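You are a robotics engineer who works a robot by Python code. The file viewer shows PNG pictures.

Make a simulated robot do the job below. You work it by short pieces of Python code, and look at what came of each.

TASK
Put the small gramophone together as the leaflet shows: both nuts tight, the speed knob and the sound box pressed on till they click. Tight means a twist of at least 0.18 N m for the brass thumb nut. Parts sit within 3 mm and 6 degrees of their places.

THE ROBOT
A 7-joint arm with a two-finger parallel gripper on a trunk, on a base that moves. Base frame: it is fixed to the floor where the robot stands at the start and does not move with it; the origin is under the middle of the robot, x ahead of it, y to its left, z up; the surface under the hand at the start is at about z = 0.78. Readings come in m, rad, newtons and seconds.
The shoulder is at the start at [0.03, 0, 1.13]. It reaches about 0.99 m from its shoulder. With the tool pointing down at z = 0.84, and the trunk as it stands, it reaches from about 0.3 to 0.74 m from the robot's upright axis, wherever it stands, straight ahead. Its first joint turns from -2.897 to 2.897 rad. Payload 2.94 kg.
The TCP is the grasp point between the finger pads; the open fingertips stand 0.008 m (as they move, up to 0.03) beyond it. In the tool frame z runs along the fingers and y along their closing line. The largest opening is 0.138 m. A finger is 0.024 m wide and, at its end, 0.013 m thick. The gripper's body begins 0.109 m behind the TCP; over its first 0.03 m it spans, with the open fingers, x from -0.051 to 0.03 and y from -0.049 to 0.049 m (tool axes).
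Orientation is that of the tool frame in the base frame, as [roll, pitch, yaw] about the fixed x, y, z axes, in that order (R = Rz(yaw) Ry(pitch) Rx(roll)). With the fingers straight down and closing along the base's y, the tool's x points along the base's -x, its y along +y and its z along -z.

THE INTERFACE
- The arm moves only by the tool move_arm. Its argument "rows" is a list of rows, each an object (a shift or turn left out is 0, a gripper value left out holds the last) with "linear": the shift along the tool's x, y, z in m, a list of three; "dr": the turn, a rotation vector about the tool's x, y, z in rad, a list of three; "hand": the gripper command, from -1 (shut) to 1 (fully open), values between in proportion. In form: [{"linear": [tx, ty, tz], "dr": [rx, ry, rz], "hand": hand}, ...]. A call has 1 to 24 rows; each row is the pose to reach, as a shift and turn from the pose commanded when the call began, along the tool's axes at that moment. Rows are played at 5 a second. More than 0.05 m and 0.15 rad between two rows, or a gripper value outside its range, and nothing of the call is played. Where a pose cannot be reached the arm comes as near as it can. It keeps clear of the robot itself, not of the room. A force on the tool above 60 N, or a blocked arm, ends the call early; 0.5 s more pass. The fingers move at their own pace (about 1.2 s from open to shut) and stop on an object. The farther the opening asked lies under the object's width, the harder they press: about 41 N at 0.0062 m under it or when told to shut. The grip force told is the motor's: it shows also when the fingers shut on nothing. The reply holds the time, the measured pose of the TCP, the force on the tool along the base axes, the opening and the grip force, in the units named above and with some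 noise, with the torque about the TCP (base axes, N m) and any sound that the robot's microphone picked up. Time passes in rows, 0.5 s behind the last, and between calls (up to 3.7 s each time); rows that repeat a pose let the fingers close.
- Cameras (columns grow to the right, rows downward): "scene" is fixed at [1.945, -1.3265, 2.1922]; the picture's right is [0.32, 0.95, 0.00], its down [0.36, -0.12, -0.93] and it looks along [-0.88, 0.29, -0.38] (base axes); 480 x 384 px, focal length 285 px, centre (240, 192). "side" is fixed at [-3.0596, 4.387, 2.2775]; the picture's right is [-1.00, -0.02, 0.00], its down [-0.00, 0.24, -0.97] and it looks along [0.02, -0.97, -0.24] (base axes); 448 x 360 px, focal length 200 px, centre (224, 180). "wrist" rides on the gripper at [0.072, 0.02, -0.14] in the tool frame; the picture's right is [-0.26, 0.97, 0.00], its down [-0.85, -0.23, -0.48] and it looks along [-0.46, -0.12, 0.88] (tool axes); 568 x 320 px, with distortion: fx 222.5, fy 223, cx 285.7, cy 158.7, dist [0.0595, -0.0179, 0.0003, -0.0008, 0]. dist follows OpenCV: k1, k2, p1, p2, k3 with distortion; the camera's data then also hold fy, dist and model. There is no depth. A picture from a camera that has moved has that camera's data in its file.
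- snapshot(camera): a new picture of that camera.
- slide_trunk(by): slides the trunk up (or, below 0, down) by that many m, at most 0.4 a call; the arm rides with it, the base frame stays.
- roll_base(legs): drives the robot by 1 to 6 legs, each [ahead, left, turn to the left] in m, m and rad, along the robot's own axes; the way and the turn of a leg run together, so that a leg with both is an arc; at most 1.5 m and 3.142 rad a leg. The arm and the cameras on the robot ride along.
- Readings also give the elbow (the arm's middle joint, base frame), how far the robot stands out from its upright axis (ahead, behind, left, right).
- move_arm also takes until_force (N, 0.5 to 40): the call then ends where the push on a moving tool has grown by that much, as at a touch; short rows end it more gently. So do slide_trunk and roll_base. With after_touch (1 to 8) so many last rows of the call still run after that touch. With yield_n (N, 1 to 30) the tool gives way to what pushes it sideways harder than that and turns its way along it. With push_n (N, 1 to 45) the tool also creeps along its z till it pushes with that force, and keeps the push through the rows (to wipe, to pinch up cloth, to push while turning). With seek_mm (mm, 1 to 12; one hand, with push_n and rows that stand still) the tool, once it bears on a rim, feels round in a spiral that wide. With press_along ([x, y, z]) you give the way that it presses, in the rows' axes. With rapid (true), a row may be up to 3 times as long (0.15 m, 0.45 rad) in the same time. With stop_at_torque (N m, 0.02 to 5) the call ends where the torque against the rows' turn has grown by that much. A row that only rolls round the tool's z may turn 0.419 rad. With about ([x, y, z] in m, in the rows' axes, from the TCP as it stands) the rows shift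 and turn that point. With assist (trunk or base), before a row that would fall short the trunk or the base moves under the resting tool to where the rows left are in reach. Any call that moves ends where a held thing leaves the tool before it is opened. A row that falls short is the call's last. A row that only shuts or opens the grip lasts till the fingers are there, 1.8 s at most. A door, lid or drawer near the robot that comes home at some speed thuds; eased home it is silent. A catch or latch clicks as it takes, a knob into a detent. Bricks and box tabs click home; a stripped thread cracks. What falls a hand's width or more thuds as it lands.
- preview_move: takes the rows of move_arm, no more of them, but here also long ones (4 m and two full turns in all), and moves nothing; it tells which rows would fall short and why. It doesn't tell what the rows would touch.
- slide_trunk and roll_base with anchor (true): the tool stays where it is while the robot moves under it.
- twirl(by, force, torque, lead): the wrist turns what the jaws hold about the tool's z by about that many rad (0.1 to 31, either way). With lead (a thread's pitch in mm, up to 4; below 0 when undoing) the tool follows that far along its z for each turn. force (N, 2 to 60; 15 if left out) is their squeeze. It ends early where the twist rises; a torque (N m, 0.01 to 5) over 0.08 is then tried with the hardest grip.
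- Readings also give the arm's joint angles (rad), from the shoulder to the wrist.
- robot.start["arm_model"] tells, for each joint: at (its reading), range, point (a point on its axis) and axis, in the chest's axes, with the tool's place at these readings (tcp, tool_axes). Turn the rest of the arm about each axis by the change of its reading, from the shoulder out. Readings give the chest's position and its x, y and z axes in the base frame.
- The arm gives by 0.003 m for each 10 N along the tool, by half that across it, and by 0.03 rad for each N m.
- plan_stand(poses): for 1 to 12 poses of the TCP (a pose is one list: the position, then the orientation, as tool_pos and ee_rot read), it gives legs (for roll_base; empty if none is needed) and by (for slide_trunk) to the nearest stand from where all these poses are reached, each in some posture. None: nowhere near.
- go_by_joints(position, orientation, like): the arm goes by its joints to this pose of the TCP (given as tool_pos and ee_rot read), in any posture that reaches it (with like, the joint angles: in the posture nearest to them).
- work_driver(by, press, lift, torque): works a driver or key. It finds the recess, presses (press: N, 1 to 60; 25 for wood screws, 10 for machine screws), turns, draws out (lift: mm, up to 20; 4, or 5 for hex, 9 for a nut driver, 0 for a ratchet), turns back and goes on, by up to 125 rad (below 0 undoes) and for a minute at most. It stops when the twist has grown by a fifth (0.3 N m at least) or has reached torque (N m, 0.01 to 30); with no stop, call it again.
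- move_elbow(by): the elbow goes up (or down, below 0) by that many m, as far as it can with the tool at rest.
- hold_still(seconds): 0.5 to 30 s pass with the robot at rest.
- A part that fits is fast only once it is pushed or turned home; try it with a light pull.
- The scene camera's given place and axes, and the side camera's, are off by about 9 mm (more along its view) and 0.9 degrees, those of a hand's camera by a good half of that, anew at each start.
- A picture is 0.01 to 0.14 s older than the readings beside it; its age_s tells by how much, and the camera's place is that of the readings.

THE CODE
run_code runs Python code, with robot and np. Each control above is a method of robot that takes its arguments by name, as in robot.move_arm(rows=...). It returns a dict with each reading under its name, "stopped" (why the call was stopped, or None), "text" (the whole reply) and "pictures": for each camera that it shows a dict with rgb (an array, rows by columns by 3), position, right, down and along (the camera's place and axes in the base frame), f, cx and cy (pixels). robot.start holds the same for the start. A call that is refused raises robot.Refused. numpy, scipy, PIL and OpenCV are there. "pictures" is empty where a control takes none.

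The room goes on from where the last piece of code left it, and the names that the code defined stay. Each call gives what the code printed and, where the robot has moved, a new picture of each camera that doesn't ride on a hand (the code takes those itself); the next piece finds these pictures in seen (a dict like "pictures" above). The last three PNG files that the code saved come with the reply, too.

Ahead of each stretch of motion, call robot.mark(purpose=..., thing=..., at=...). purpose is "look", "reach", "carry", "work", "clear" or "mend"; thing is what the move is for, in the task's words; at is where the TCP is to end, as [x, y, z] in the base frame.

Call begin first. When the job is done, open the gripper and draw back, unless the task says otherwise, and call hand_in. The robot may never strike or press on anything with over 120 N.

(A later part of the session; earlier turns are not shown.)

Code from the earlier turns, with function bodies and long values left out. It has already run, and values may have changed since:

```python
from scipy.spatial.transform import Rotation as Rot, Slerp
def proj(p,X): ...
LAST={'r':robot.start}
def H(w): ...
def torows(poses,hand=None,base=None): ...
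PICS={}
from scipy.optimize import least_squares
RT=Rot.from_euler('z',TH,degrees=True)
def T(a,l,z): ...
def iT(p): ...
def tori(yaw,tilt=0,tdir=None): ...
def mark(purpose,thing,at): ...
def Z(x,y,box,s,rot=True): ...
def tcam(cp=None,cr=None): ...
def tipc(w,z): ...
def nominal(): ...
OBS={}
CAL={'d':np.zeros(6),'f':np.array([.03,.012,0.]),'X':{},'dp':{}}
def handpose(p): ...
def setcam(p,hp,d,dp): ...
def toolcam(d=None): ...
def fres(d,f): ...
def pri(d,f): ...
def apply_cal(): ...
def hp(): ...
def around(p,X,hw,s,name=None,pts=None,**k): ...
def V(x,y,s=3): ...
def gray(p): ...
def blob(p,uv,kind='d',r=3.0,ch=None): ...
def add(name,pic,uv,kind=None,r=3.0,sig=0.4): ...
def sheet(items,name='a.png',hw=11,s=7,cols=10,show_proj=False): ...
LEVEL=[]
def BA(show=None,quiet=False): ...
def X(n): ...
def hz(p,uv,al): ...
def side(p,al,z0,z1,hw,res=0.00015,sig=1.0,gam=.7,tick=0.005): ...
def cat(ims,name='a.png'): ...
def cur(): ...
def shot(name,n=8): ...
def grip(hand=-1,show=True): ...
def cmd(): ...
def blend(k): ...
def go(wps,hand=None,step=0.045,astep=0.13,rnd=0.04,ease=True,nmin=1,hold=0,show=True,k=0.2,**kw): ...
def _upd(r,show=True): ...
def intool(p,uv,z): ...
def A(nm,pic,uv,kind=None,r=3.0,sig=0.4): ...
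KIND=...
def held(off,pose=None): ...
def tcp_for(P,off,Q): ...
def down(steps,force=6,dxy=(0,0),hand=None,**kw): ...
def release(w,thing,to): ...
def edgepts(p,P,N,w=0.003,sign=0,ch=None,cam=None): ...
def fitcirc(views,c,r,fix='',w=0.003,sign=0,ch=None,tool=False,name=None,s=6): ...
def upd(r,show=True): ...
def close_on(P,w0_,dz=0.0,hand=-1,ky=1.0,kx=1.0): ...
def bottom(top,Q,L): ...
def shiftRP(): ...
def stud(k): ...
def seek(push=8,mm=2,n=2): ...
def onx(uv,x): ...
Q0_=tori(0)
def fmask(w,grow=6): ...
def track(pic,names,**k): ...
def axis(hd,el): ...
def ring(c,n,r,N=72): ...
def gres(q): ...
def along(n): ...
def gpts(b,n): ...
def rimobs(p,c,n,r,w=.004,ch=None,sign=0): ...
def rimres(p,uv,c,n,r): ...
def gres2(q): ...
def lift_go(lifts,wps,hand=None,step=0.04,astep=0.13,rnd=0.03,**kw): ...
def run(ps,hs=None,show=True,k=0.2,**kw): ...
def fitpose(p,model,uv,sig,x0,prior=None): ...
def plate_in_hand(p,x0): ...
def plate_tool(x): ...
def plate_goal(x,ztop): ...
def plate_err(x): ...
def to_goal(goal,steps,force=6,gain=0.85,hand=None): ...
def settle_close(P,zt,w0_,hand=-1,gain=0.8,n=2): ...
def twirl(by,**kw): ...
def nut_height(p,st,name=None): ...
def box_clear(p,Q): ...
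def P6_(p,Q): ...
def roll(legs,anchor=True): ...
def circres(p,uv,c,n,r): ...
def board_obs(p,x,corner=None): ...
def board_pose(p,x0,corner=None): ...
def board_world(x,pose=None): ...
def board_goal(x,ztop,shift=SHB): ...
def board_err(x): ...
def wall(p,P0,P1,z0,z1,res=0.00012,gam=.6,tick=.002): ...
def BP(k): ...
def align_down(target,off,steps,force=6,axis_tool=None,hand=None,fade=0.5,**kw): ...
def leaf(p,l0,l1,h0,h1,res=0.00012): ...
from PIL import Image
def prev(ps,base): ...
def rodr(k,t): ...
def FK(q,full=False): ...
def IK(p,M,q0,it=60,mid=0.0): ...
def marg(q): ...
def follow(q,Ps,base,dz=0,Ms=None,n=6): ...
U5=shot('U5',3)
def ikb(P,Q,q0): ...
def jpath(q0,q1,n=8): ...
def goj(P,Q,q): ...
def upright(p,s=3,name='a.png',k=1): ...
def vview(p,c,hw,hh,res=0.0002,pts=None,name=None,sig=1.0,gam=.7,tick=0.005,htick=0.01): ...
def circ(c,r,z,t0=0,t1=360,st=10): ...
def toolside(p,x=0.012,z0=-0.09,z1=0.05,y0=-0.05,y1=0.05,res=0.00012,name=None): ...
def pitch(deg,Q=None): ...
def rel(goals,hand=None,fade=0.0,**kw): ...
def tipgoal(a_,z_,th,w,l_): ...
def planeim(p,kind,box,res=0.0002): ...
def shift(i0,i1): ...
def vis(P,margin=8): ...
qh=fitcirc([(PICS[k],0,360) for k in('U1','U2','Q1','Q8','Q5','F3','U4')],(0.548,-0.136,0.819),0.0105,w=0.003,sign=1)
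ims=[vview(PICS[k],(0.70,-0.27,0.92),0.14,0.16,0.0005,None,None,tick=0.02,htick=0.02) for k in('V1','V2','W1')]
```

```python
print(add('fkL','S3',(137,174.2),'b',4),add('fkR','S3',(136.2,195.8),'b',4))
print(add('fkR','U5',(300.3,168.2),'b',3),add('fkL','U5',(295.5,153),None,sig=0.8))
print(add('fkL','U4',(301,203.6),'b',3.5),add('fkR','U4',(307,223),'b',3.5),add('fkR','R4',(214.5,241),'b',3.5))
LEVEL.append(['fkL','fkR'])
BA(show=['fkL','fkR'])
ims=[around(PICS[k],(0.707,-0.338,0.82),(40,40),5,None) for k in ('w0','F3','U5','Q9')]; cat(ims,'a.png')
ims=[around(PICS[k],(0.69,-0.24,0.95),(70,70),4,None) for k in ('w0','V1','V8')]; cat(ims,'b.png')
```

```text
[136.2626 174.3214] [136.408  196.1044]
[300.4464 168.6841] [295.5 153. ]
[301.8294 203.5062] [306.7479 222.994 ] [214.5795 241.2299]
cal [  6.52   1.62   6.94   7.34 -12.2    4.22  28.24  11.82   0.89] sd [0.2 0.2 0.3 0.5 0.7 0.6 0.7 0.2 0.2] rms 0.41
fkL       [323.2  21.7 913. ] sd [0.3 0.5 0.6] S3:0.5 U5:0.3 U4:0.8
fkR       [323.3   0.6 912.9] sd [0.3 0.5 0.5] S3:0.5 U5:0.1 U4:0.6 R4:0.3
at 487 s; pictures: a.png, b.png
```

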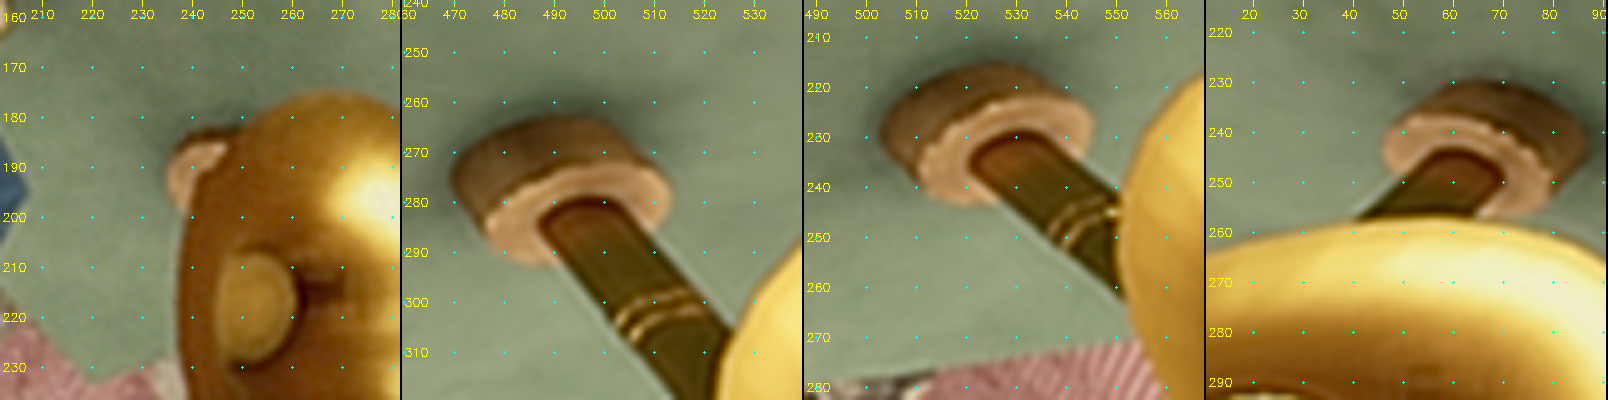

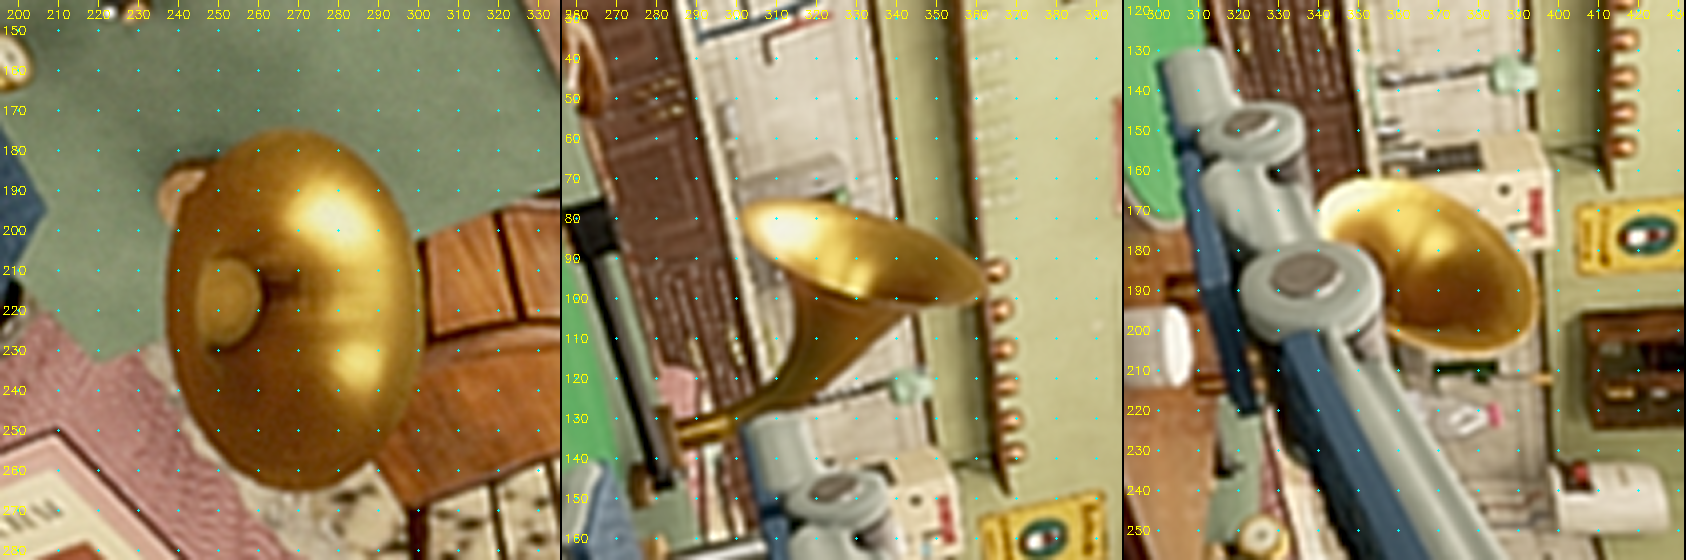

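```python
qb=fitcirc([(PICS[k],0,360) for k in('F3','U5','Q9','N4')],(0.707,-0.338,0.802),0.026,w=0.006,sign=-1,name='a.png',s=5)
q=np.array([0.691,-0.219,0.971,98,28,0.09])
views=['w0','V1','V2','V3','V4','V8','W11','U5','F3','Q9']
for it,w in enumerate([0.012,0.006,0.004]):
    ob=[]
    for k in views:
        p=PICS[k]; p.setdefault('w',0.138)
        try: ob.append((p,rimobs(p,q[:3],axis(q[3],q[4]),q[5],w=w,ch=(1,0,-1)) ))
        except Exception as e: print(k,e)
    def res(x):
        out=[]
        for p,uv in ob:
            if len(uv)==0: continue
            P,_=ring(x[:3],axis(x[3],x[4]),x[5],720); m=proj(p,RT.apply(P)); m=m[np.isfinite(m).all(1)]
            out.append(np.sqrt(((uv[:,None]-m[None])**2).sum(2).min(1)+1e-4))
        return np.concatenate(out)
    s=least_squares(res,q,loss='cauchy',f_scale=.5,x_scale=[.001,.001,.001,1,1,.001],diff_step=1e-4); q=s.x; print(q.round(4),np.median(s.fun),len(s.fun))
ims=[]
for k in ['w0','V1','V3','V8']:
    P,_=ring(q[:3],axis(q[3],q[4]),q[5],36); ims.append(around(PICS[k],q[:3],(50,50),4,None,pts=list(P)))
cat(ims,'b.png'); qrim=q
```

```text
circle [ 712.13 -335.32  799.4    29.06] mad 0.43 442
[ 0.6922 -0.2207  0.9703 98.0025 27.9964  0.0902] 1.3601346548263193 743
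[ 0.6922 -0.2207  0.9703 98.0021 27.9955  0.0902] 0.675103536795893 806
[ 0.6922 -0.2207  0.9703 98.0021 27.9955  0.0902] 0.4708421141654864 818
at 487 s; pictures: a.png, b.png
```

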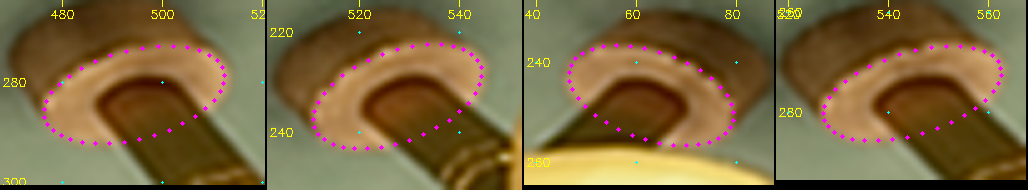

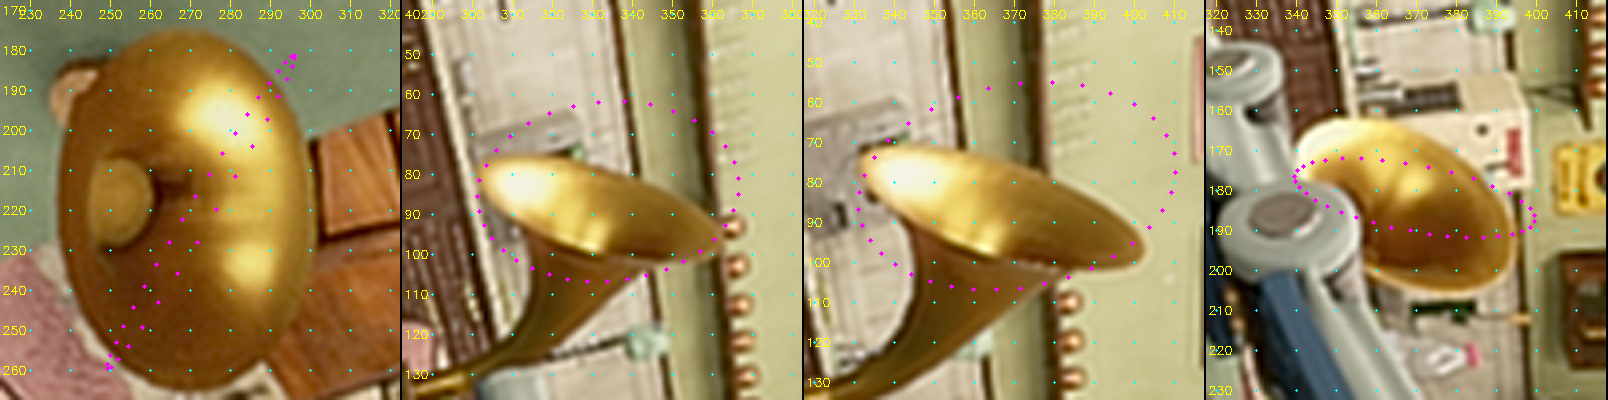

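```python
q=np.array([0.691,-0.219,0.971,np.radians(98),np.radians(28),0.09])
for it,w in enumerate([0.008,0.006,0.004]):
    ob=[]
    for k in views:
        p=PICS[k]
        try: ob.append((p,rimobs(p,q[:3],axis(q[3],q[4]),q[5],w=w)))
        except Exception as e: print(k,e)
    def res(x):
        out=[]
        for p,uv in ob:
            if len(uv)==0: continue
            P,_=ring(x[:3],axis(x[3],x[4]),x[5],1440); m=proj(p,RT.apply(P)); m=m[np.isfinite(m).all(1)]
            out.append(np.sqrt(((uv[:,None]-m[None])**2).sum(2).min(1)+1e-2))
        return np.concatenate(out)
    s=least_squares(res,q,loss='cauchy',f_scale=.6,x_scale=[.001,.001,.001,.01,.01,.001],diff_step=5e-4); q=s.x; print((q[[0,1,2,5]]*1000).round(1),np.degrees(q[3:5]).round(2),np.median(s.fun),len(s.fun))
ims=[]
for k in ['w0','V1','V3','V8']:
    P,_=ring(q[:3],axis(q[3],q[4]),q[5],36); ims.append(around(PICS[k],q[:3],(50,50),4,None,pts=list(P)))
cat(ims,'b.png'); qrim=q
d=q[:2]-qb[:2]; print(np.linalg.norm(d),np.degrees(np.arctan2(d[1],d[0])))
```

```text
[ 690.7 -219.6  969.1   91.3] [98.32 27.99] 0.4952550977709391 845
[ 691.7 -220.4  968.3   91.1] [98.88 27.77] 0.4238673927347235 871
[ 691.9 -220.8  967.9   91. ] [99.09 27.58] 0.3366433876839748 888
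0.11627679204692196 100.04187262560511
at 487 s; pictures: b.png
```

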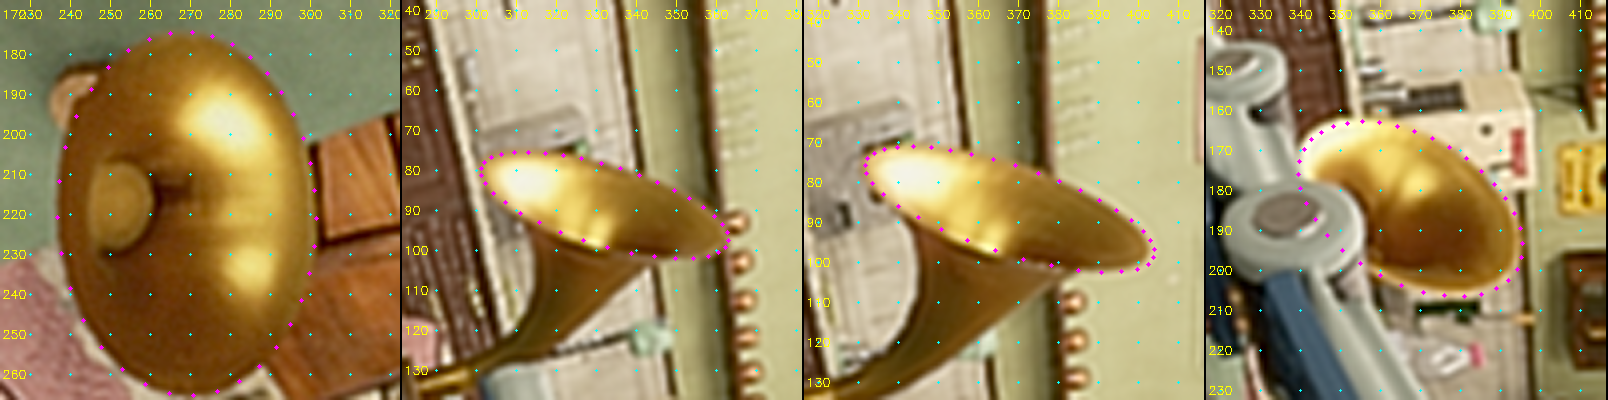

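```python
base=(-0.085,-0.295); b=LAST['r']['robot x, y, heading']; b0=iT([b[0],b[1],0]); sh=np.array([base[0]-b0[0],base[1]-b0[1],0])
P=X('ptop'); Pup=np.array([P[0],P[1],0.945])-sh; print(Pup)
qn=np.array(LAST['r']['joint angles'])
q1,e=ikb(T(*Pup),Q0_,np.array([0,0.5,0,1.8,0,0.8,0])); print(q1.round(2),e); jpath(qn,q1)
def htilt(hd,tau): return RT*Rot.from_euler('z',hd,degrees=True)*Rot.from_euler('y',-tau,degrees=True)*RT.inv()*Q0_
print(iT(htilt(9.5,50).apply([0,0,1])),iT(htilt(9.5,50).apply([1,0,0])))
Ps=[(0.473,-0.317,0.945),(0.473,-0.317,0.885),(0.473,-0.317,1.02),(0.431,0.012,1.02),(0.431,0.012,0.977),(0.548,-0.136,1.02),(0.548,-0.136,0.83),(0.548,-0.136,1.03),(0.431,0.012,1.03),(0.431,0.012,0.94),(0.431,0.012,1.03),(0.548,-0.39,0.9),(0.548,-0.39,0.84),(0.272,0.011,0.95),(0.62,-0.35,0.92),(0.70,-0.337,0.833),(0.70,-0.337,1.05),(0.42,0.007,1.05),(0.42,0.007,0.98)]
Qs=[tori(y) for y in(0,0,0,45,45,90,90,90,0,0,0,0,0,0)]+[htilt(9.5,50)]*3+[htilt(25,50)]*2
follow(q1,Ps,base,Ms=[(RT.inv()*Q).as_matrix() for Q in Qs]);
```

```text
[ 0.1234 -0.0244  0.945 ]
[ 0.06  0.59 -0.01  1.64  0.01  0.91 -0.05] 2.4240158956492786e-05
0.00 [207. 179. 914.] [ 1.   -0.04 -0.06]
0.12 [238. 179. 890.] [ 0.97  0.03 -0.23]
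0.25 [256. 174. 873.] [ 0.91  0.08 -0.4 ]
0.38 [263. 161. 862.] [ 0.82  0.12 -0.56]
0.50 [257. 139. 858.] [ 0.7   0.14 -0.7 ]
0.62 [240. 108. 863.] [ 0.55  0.13 -0.82]
0.75 [211.  68. 878.] [ 0.38  0.1  -0.92]
0.88 [172.  23. 905.] [ 0.2   0.05 -0.98]
1.00 [123. -24. 945.] [-0. -0. -1.]
[ 0.7555  0.1264 -0.6428] [-0.634  -0.1061 -0.766 ]
[ 0.473 -0.317  0.945] [ 0.04  0.6  -0.01  1.63  0.    0.91 -0.04] min margin 0.93 j4 err 0.0000 elbow [ 0.18 -0.3   1.41]
[ 0.473 -0.317  0.885] [ 0.04  0.7  -0.    1.66  0.    0.78 -0.04] min margin 0.90 j4 err 0.0001 elbow [ 0.2  -0.3   1.38]
[ 0.473 -0.317  1.02 ] [ 0.04  0.5  -0.01  1.56  0.    1.08 -0.04] min margin 0.91 j4 err 0.0000 elbow [ 0.15 -0.3   1.43]
[0.431 0.012 1.02 ] [-0.41  0.64  0.24  1.35 -0.16  1.17 -0.12] min margin 0.83 j6 err 0.0000 elbow [ 0.16 -0.19  1.4 ]
[0.431 0.012 0.977] [-0.41  0.69  0.23  1.4  -0.17  1.08 -0.11] min margin 0.85 j6 err 0.0000 elbow [ 0.17 -0.19  1.39]
[ 0.548 -0.136  1.02 ] [-0.06  0.81  0.38  1.08 -0.28  1.3  -1.16] min margin 0.70 j6 err 0.0000 elbow [ 0.23 -0.26  1.35]
[ 0.548 -0.136  0.83 ] [-0.08  1.05  0.32  1.2  -0.35  0.95 -1.12] min margin 0.77 j6 err 0.0000 elbow [ 0.27 -0.26  1.28]
[ 0.548 -0.136  1.03 ] [-0.06  0.8   0.38  1.06 -0.28  1.33 -1.17] min margin 0.68 j6 err 0.0000 elbow [ 0.22 -0.26  1.35]
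[0.431 0.012 1.03 ] [-0.5   0.62  0.1   1.33 -0.06  1.19  0.6 ] min margin 0.72 j6 err 0.0000 elbow [ 0.15 -0.18  1.4 ]
[0.431 0.012 0.94 ] [-0.5   0.72  0.09  1.43 -0.07  0.99  0.61] min margin 0.85 j6 err 0.0000 elbow [ 0.17 -0.16  1.38]
[0.431 0.012 1.03 ] [-0.5   0.62  0.1   1.33 -0.06  1.19  0.6 ] min margin 0.82 j6 err 0.0000 elbow [ 0.15 -0.18  1.4 ]
[ 0.548 -0.39   0.9  ] [ 0.17  0.87  0.03  1.27 -0.03  1.   -0.14] min margin 0.90 j6 err 0.0001 elbow [ 0.24 -0.35  1.33]
[ 0.548 -0.39   0.84 ] [ 0.17  0.97  0.03  1.28 -0.03  0.9  -0.14] min margin 1.03 j6 err 0.0001 elbow [ 0.26 -0.35  1.3 ]
[0.272 0.011 0.95 ] [-0.68  0.41  0.08  1.94 -0.05  0.79  0.79] min margin 0.60 j4 err 0.0001 elbow [ 0.08 -0.18  1.44]
[ 0.62 -0.35  0.92] [ 0.4   0.75  0.27  1.86 -0.55 -0.3   0.16] min margin 0.44 j4 err 0.0000 elbow [ 0.2  -0.39  1.37]
[ 0.7   -0.337  0.833] [ 0.3   1.07  0.23  1.49 -0.53 -0.25  0.14] min margin 0.76 j4 err 0.0000 elbow [ 0.26 -0.38  1.27]
[ 0.7   -0.337  1.05 ] [ 0.56  0.74  0.63  1.51 -0.61  0.17  0.15] min margin 1.01 j4 err 0.0000 elbow [ 0.18 -0.42  1.37]
[0.42  0.007 1.05 ] [-1.14  0.24 -0.54  2.24  0.3  -0.17 -0.09] min margin 0.32 j4 err 0.0000 elbow [ 0.01 -0.2   1.47]
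[0.42  0.007 0.98 ] [-0.96  0.4  -0.35  2.28  0.17 -0.38  0.07] min margin 0.28 j4 err 0.0000 elbow [ 0.05 -0.16  1.45]
at 487 s; pictures: none, as the robot has not moved
```

```python
Pl=T(0.185,0.10,1.005); Ql=pitch(25)
q=qn.copy(); a,Q=cur()
for t in np.linspace(0,1,6)[1:]: q,e=ikb(a+(Pl-a)*t,Rot.from_rotvec((Ql*Q.inv()).as_rotvec()*t)*Q,q)
print(q.round(2),e); jpath(q,q1)
print(robot.preview_move(rows=torows([(Pl,Ql)]))['text'][:300])
print(robot.preview_move(rows=torows([(Pl,Ql),(T(*Pup),Q0_)]))['text'][:300])
```

```text
[ 0.04  0.49  0.34  2.29  0.45 -0.82  1.23] 1.6396546078482567e-05
0.00 [ 185.  100. 1005.] [ 0.91 -0.   -0.42]
0.12 [196. 106. 982.] [ 0.84  0.06 -0.53]
0.25 [202. 106. 962.] [ 0.76  0.1  -0.64]
0.38 [201. 100. 946.] [ 0.67  0.13 -0.73]
0.50 [195.  87. 934.] [ 0.55  0.14 -0.82]
0.62 [184.  67. 927.] [ 0.43  0.13 -0.89]
0.75 [168.  41. 926.] [ 0.29  0.1  -0.95]
0.88 [147.  10. 932.] [ 0.15  0.06 -0.99]
1.00 [123. -24. 945.] [-0. -0. -1.]
every row is in reach
every row is in reach
at 487 s; pictures: scene, side
```

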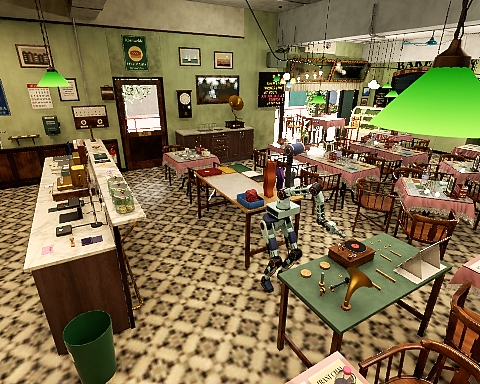

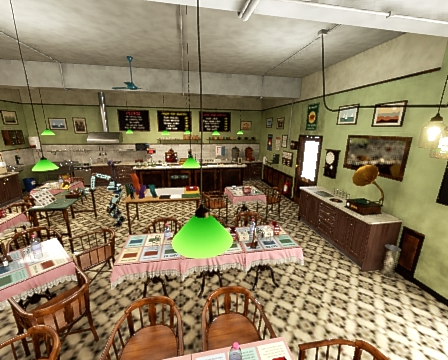

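```python
P=X('ptop'); mark('reach','post',T(P[0],P[1],0.885))
wps=[(T(0.175,0.11,0.945),Rot.from_rotvec((Q0_*cmd()[1].inv()).as_rotvec()*0.35)*cmd()[1]),(T(*Pup),Q0_)]
txt=robot.preview_move(rows=torows(wps))['text']; print(txt[:200])
assert 'every row' in txt
r=go(wps,hand=lambda t:H(0.007+0.038*min(1,t*1.4)),step=0.045,astep=0.135,rnd=0.05); print(r['joint angles'])
if not r['stopped'] and np.linalg.norm(hp()-Pup)<0.01:
    b=r['robot x, y, heading']; d=T(P[0],P[1],0)-cur()[0]*[1,1,0]; dl=Rot.from_euler('z',-b[2]).apply(d)
    r=roll([[float(dl[0]),float(dl[1]),0.0]],anchor=False)
    X1=shot('X1',6); track('X1',['ptop','apin','sbc'],show=['ptop','apin','sbc'])
    Image.fromarray(X1['rgb']).resize((1704,960),Image.LANCZOS).save('b.png')
```

```text
every row is in reach
t490.9 F [0.0, -0.5, -0.5] T [-0.05, -0.02, 0.01] w 0.0449 g 0.0 | stop: None 
    at [123.2 -26.9 946. ] meas-cmd mm [-0.2 -2.5  1. ] mrad [-4.  9.  5.] F(table) [-0.1 -0.5 -0.5]
[0.815, 0.972, 1.194, 1.627, -0.949, 1.237, 0.602]
t493.9 F [-0.4, -0.5, 0.6] T [0.04, 0.05, -0.02] w 0.0449 g 0.2 | stop: None 
    base [ -78. -289.    0.] 1.6 hand [ 477.2 -309.9  945.8] [0.815, 0.972, 1.194, 1.627, -0.949, 1.237, 0.604]
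X1 hand [ 476.8 -310.2  945.8] yaw 0.4 z [-0.0081 -0.002 ]
skip ptop [-3.1  3.3]
ptop      [ 473.3 -316.7  886.6] sd [1.1 1.6 1.5] w0:0.0 U5:0.0
apin      [ 548.  -294.5  819.7] sd [1.  1.1 0.8] w0:0.1 U5:0.0 U4:0.1 D3:0.1 C1:0.2 H3:0.1 K1:0.2 N4:0.2 R3:0.1 U3:0.1 M3:0.1
sbc       [ 547.7 -371.   816. ] sd [1.1 1.3 0.9] U5:0.1 U4:0.1 D3:0.1 w0:0.2 C1:0.0 H3:0.1 K1:0.0 N4:0.2 R3:0.1 U3:0.1 M3:0.1
X1 hand [ 476.8 -310.2  945.8] z [-0.0081 -0.002 ] res {}
at 494 s; pictures: scene, side, b.png
```

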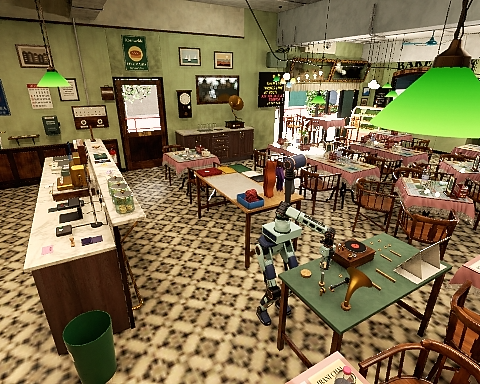

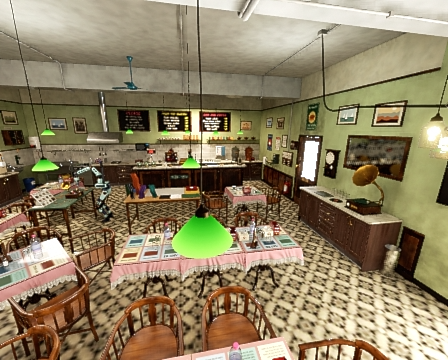

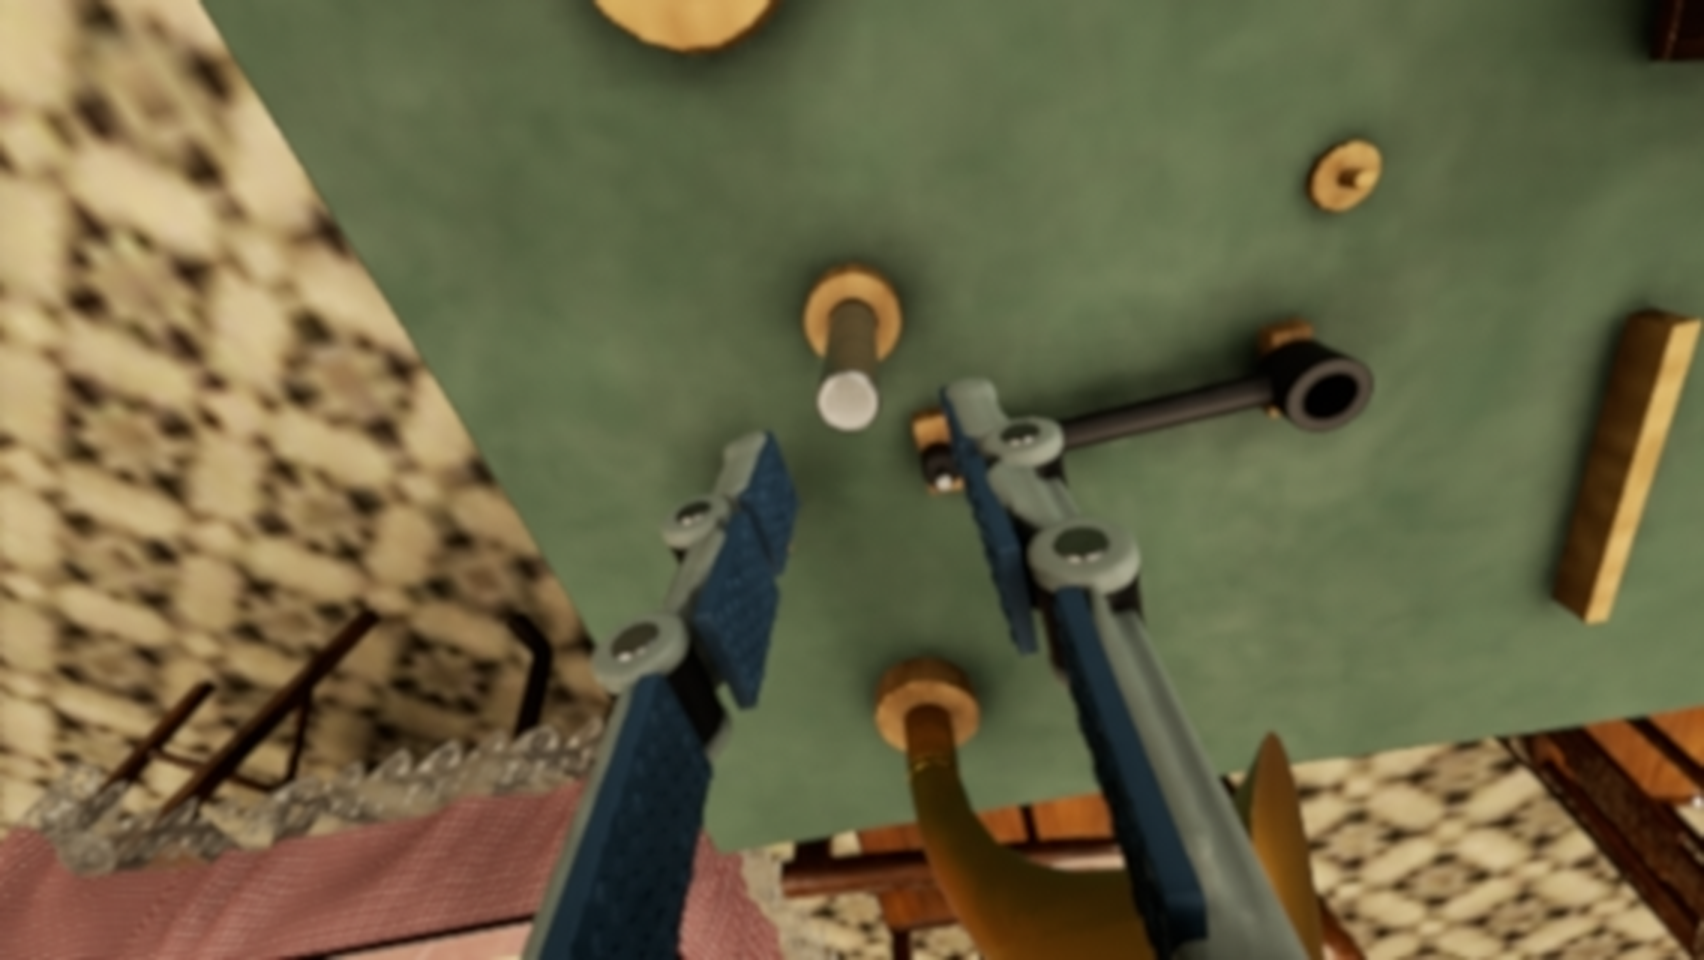

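```python
print(add('ptop','X1',(282.3,133.2),'b',9.5),add('apin','X1',(314.3,160),'b',2.2))
q=fitcirc([(X1,0,360)],X('hub'),0.010,fix='z',w=0.003,sign=1); add('hub','X1',proj(X1,T(*q[:3])),None,sig=0.4)
BA(show=['ptop','apin','hub'])
qp=fitcirc([(X1,0,360),(PICS['w0'],0,360),(U5,0,360)],X('ptop'),0.0095,w=0.003,sign=-1)
qpb=fitcirc([(X1,40,320),(PICS['w0'],0,360),(U5,0,360),(PICS['D3'],0,360)],(0.473,-0.317,0.80),0.022,w=0.004,sign=-1,name='b.png',s=8)
P=X('ptop')
side(X1,P[:2],0.79,0.91,0.025,res=0.00012); Image.fromarray(side(X1,P[:2],0.77,0.92,0.03,res=0.00015)).save('a.png'); print(LAST['r']['elbow'])
```

```text
[279.5257 135.3692] [314.1588 160.4522]
circle [ 548.33 -134.7   819.79    9.97] mad 0.24 144
cal [  6.54   1.63   6.99   7.42 -12.34   4.14  28.26  11.82   0.88] sd [0.2 0.2 0.3 0.5 0.7 0.5 0.7 0.2 0.2] rms 0.41
ptop      [ 474.7 -318.7  885.3] sd [0.7 0.7 1. ] w0:0.6 U5:0.3 X1:0.4
apin      [ 547.6 -293.7  820.2] sd [0.6 0.6 0.6] w0:0.3 U5:0.1 U4:0.0 D3:0.1 C1:0.2 H3:0.1 K1:0.2 N4:0.1 R3:0.1 U3:0.1 M3:0.1 X1:0.2
hub       [ 547.8 -135.6  820.1] sd [0.4 0.4 0.5] U1:0.2 Q1:0.2 Q8:0.0 F3:0.0 U4:0.1 U5:0.1 w0:0.4 H3:0.3 K2:0.1 N4:0.2 X1:0.1
circle [ 473.29 -315.74  887.25    9.29] mad 0.38 422
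circle [ 473.03 -315.61  799.99   20.23] mad 0.41 457
[0.2769, -0.4338, 1.3166]
at 494 s; pictures: b.png, a.png
```

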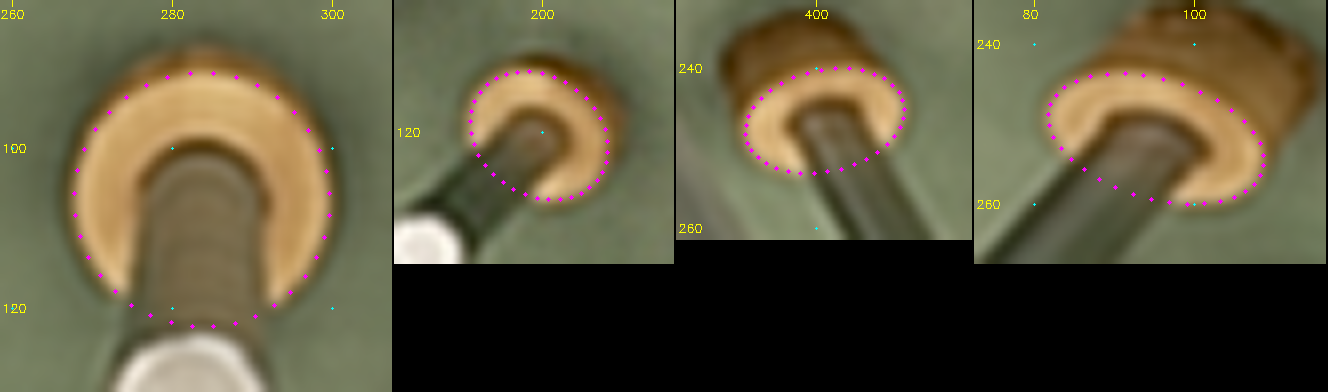

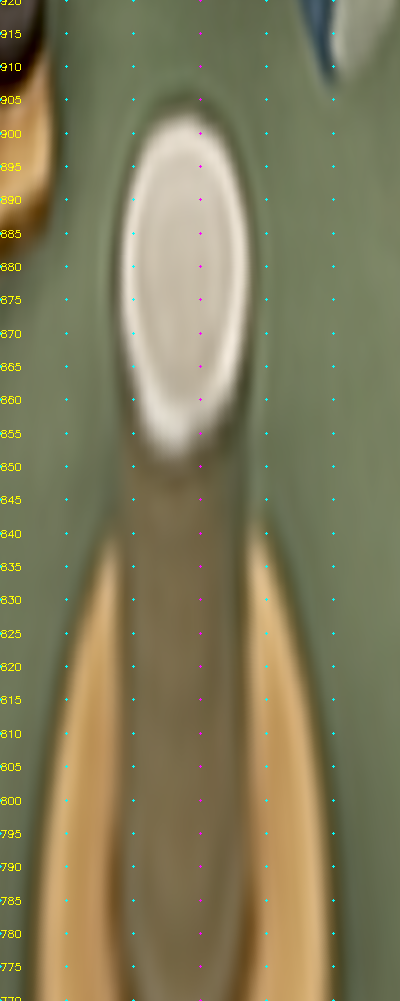

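```python
q=fitcirc([(X1,0,360)],qp[:3],0.0093,fix='z',w=0.003,sign=-1); print(add('ptop','X1',proj(X1,T(*q[:3])),None,sig=0.4))
BA(show=['ptop','apin','hub'])
qpb=fitcirc([(X1,40,320),(PICS['w0'],0,360),(U5,0,360),(PICS['D3'],0,360)],qpb[:3],0.0205,w=0.003,sign=-1)
P=(X('ptop')+qpb[:3])/2; print(P)
r=go([(T(P[0],P[1],0.915),Q0_),(T(P[0],P[1],0.884),Q0_)],hand=H(0.034),step=0.025)
X2=shot('X2',4)
Image.fromarray(X2['rgb']).resize((1704,960),Image.LANCZOS).save('b.png')
```

```text
circle [ 473.11 -315.68  887.25    9.33] mad 0.21 144
[282.164  133.4925]
cal [  6.53   1.62   6.99   7.39 -12.29   4.17  28.26  11.82   0.88] sd [0.2 0.2 0.3 0.5 0.7 0.5 0.7 0.2 0.2] rms 0.41
ptop      [ 473.3 -316.   887.1] sd [0.6 0.7 1. ] w0:0.1 U5:0.1 X1:0.1
apin      [ 547.7 -293.8  820.1] sd [0.6 0.6 0.6] w0:0.2 U5:0.1 U4:0.0 D3:0.1 C1:0.2 H3:0.1 K1:0.2 N4:0.2 R3:0.1 U3:0.1 M3:0.1 X1:0.1
hub       [ 547.8 -135.7  820. ] sd [0.4 0.4 0.5] U1:0.2 Q1:0.2 Q8:0.0 F3:0.0 U4:0.1 U5:0.1 w0:0.3 H3:0.3 K2:0.1 N4:0.2 X1:0.1
circle [ 473.16 -315.83  799.78   20.22] mad 0.41 457
[ 0.4732 -0.3159  0.8434]
t495.7 F [0.3, -0.6, 1.2] T [0.02, 0.04, 0.03] w 0.0336 g 0.1 | stop: None 
    at [ 472.  -316.5  884. ] meas-cmd mm [-1.3 -0.6  0. ] mrad [-2. -4. -2.] F(table) [ 0.2 -0.6  1.2]
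X2 hand [ 472.1 -316.5  884. ] yaw -0.1 z [0.0044 0.0002]
at 496 s; pictures: scene, side, b.png
```

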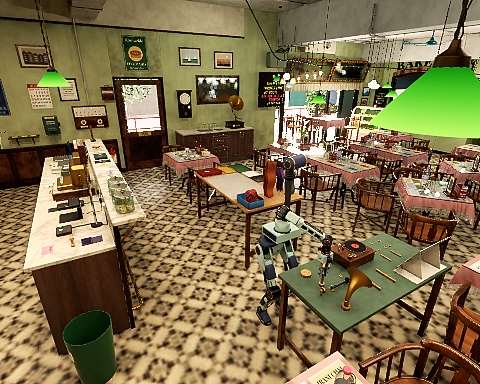

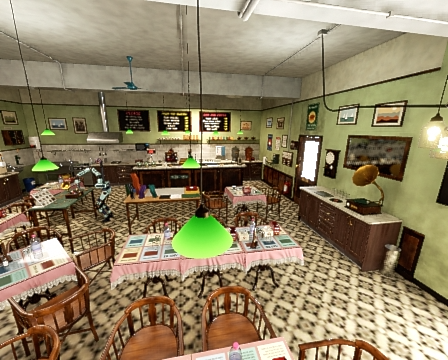

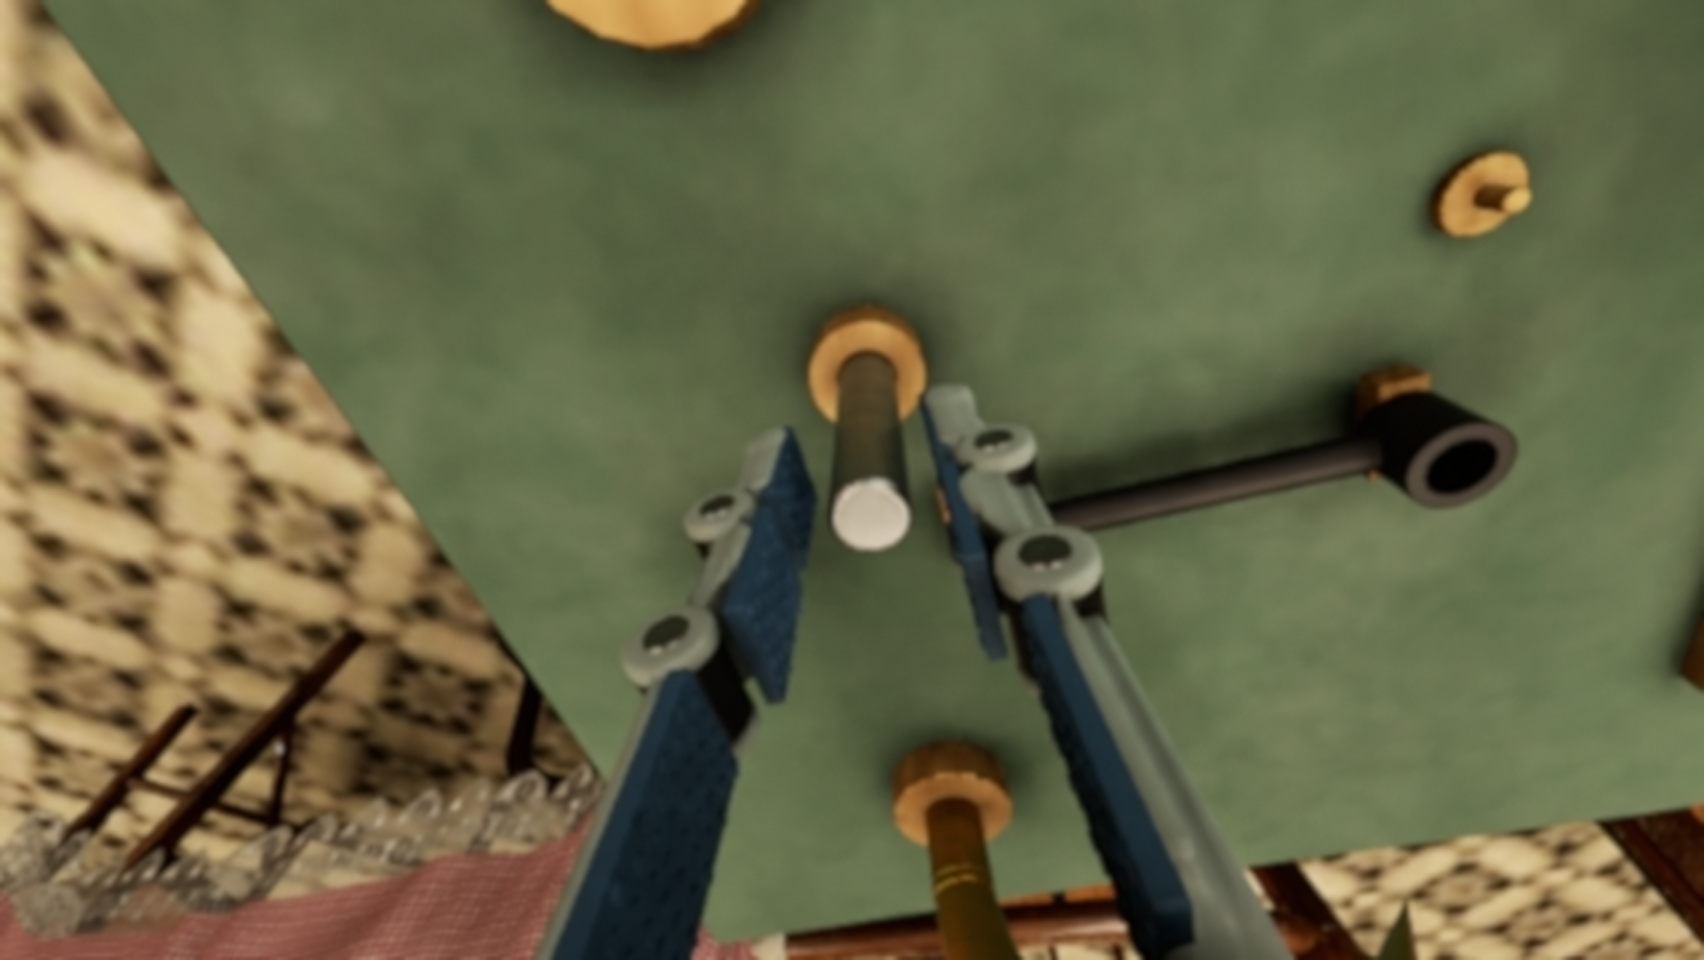

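```python
def circobs(name,pic,r,sign,t0=0,t1=360,sig=0.4):
    q=fitcirc([(PICS[pic],t0,t1)],X(name),r,fix='z',w=0.003,sign=sign); return add(name,pic,proj(PICS[pic],T(*q[:3])),None,sig=sig)
circobs('ptop','X2',0.0093,-1); circobs('hub','X2',0.010,1)
BA(show=['ptop','hub'])
P=X('ptop'); r=close_on([P[0],P[1],0.875],0.034,hand=H(0.0135))
X3=shot('X3',6)
circobs('hub','X3',0.010,1); BA(show=['hub'],quiet=True)
qpb=fitcirc([(X3,90,270)],qpb[:3],qpb[3],fix='zr',w=0.003,sign=-1)
a,Qm=cur(); print('block in tool',(Qm.inv().apply(T(*qpb[:3])-a)*1000).round(1),'top',(Qm.inv().apply(T(*X('ptop'))-a)*1000).round(1))
qt=fitcirc([(X3,0,360)],Qm.inv().apply(T(*X('ptop'))-a),0.0093,fix='z',w=0.002,sign=-1,tool=True,name='b.png',s=12)
```

```text
circle [ 473.83 -316.25  887.06    9.03] mad 0.22 144
circle [ 547.54 -137.09  820.04   10.02] mad 0.20 144
cal [  6.54   1.62   6.97   7.36 -12.31   4.15  28.26  11.82   0.89] sd [0.2 0.2 0.3 0.5 0.7 0.5 0.7 0.2 0.2] rms 0.41
ptop      [ 473.4 -315.9  887.3] sd [0.6 0.5 0.9] w0:0.1 U5:0.3 X1:0.1 X2:0.1
hub       [ 548.  -135.9  819.8] sd [0.4 0.3 0.5] U1:0.2 Q1:0.1 Q8:0.1 F3:0.1 U4:0.0 U5:0.1 w0:0.3 H3:0.3 K2:0.2 N4:0.1 X1:0.2 X2:0.2
offset in tool [-1.6  0.2  9.3]
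t497.1 F [0.3, -0.6, 0.5] T [-0.01, 0.01, -0.02] w 0.0201 g 31.9 | stop: None 
    at [ 472.3 -315.5  885.3] meas-cmd mm [-2.3  0.3  1.3] mrad [-1. -3. -2.] F(table) [ 0.1 -0.1  0.1]
X3 hand [ 473.  -316.1  885.2] yaw -0.2 z [ 0.0047 -0.001 ]
circle [ 548.2  -135.8   819.76   10.09] mad 0.24 144
hub       [ 548.  -135.9  819.8] sd [0.3 0.3 0.5] U1:0.2 Q1:0.1 Q8:0.1 F3:0.1 U4:0.0 U5:0.1 w0:0.3 H3:0.3 K2:0.2 N4:0.2 X1:0.2 X2:0.2 X3:0.0
circle [ 473.11 -316.24  799.78   20.22] mad 0.21 72
block in tool [ 0.2 -0.  85.4] top [-0.6  0.2 -2.1]
circle [-0.07 -0.41 -2.12  9.18] mad 0.25 144
at 497 s; pictures: scene, side, b.png
```

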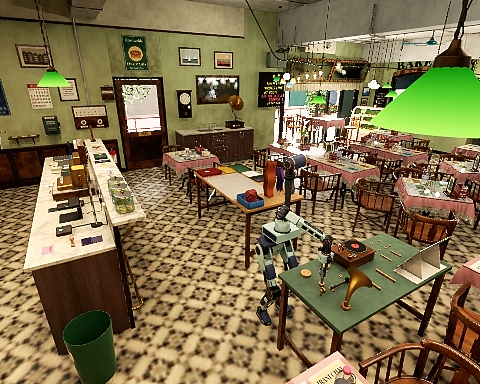

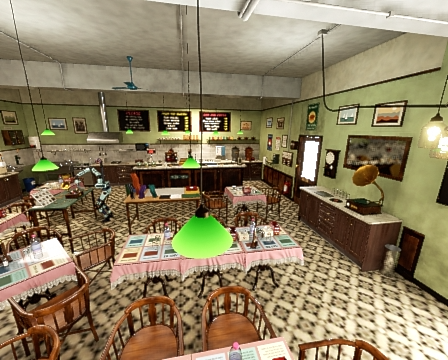

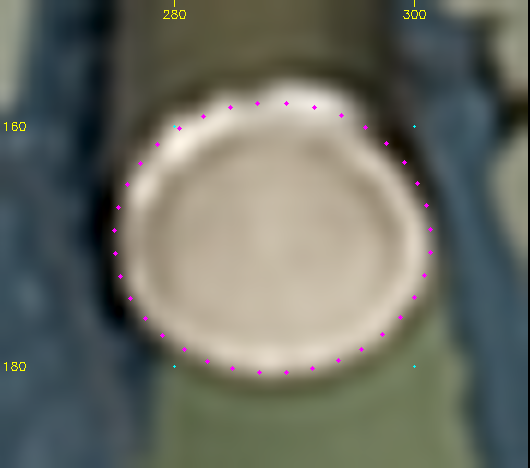

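```python
OBS['ptop0']=OBS.pop('ptop'); CAL['X']['ptop0']=CAL['X'].pop('ptop'); KIND.pop('ptop')
offP=np.array([0.0002,-0.0001,0.1058]); Qp=tori(45); So=X('sock')
Pg=T(*So)+[0,0,0.008]-Qp.apply(offP); g=iT(Pg)
mark('carry','post',T(g[0],g[1],0.978))
r=lift_go([4,8,12,14],[(T(0.468,-0.28,0.99),tori(5)),(T(0.437,-0.04,1.04),tori(40)),(T(g[0],g[1],1.035),Qp),(Pg,Qp)],step=0.04,rnd=0.04)
print(r['joint angles'])
X4=shot('X4',6)
Image.fromarray(X4['rgb']).resize((1704,960),Image.LANCZOS).save('b.png')
c=held(offP); print(c*1000,So*1000)
around(X4,So,(35,35),12,'a.png',pts=circ(So,0.0105,So[2],0,360,20)+circ(So,0.016,So[2],0,360,20)+circ(c,0.010,c[2],100,360,20));
```

```text
t500.8 F [-0.6, 0.4, -0.8] T [0.01, -0.02, 0.02] w 0.0201 g 31.4 | stop: None 
    at [ 429.8   11.4 1012.3] meas-cmd mm [-1.1 -0.9 -2. ] mrad [ 3. -0. -3.] F(table) [-0.5  0.5 -0.8]
[0.164, 1.005, 1.306, 1.398, -0.963, 1.44, 0.36]
X4 hand [ 429.2   12.  1011.9] yaw 44.9 z [0.0006 0.0038]
[429.205   12.2351 906.068 ] [430.846   12.1117 900.4541]
at 501 s; pictures: scene, side, b.png, a.png
```

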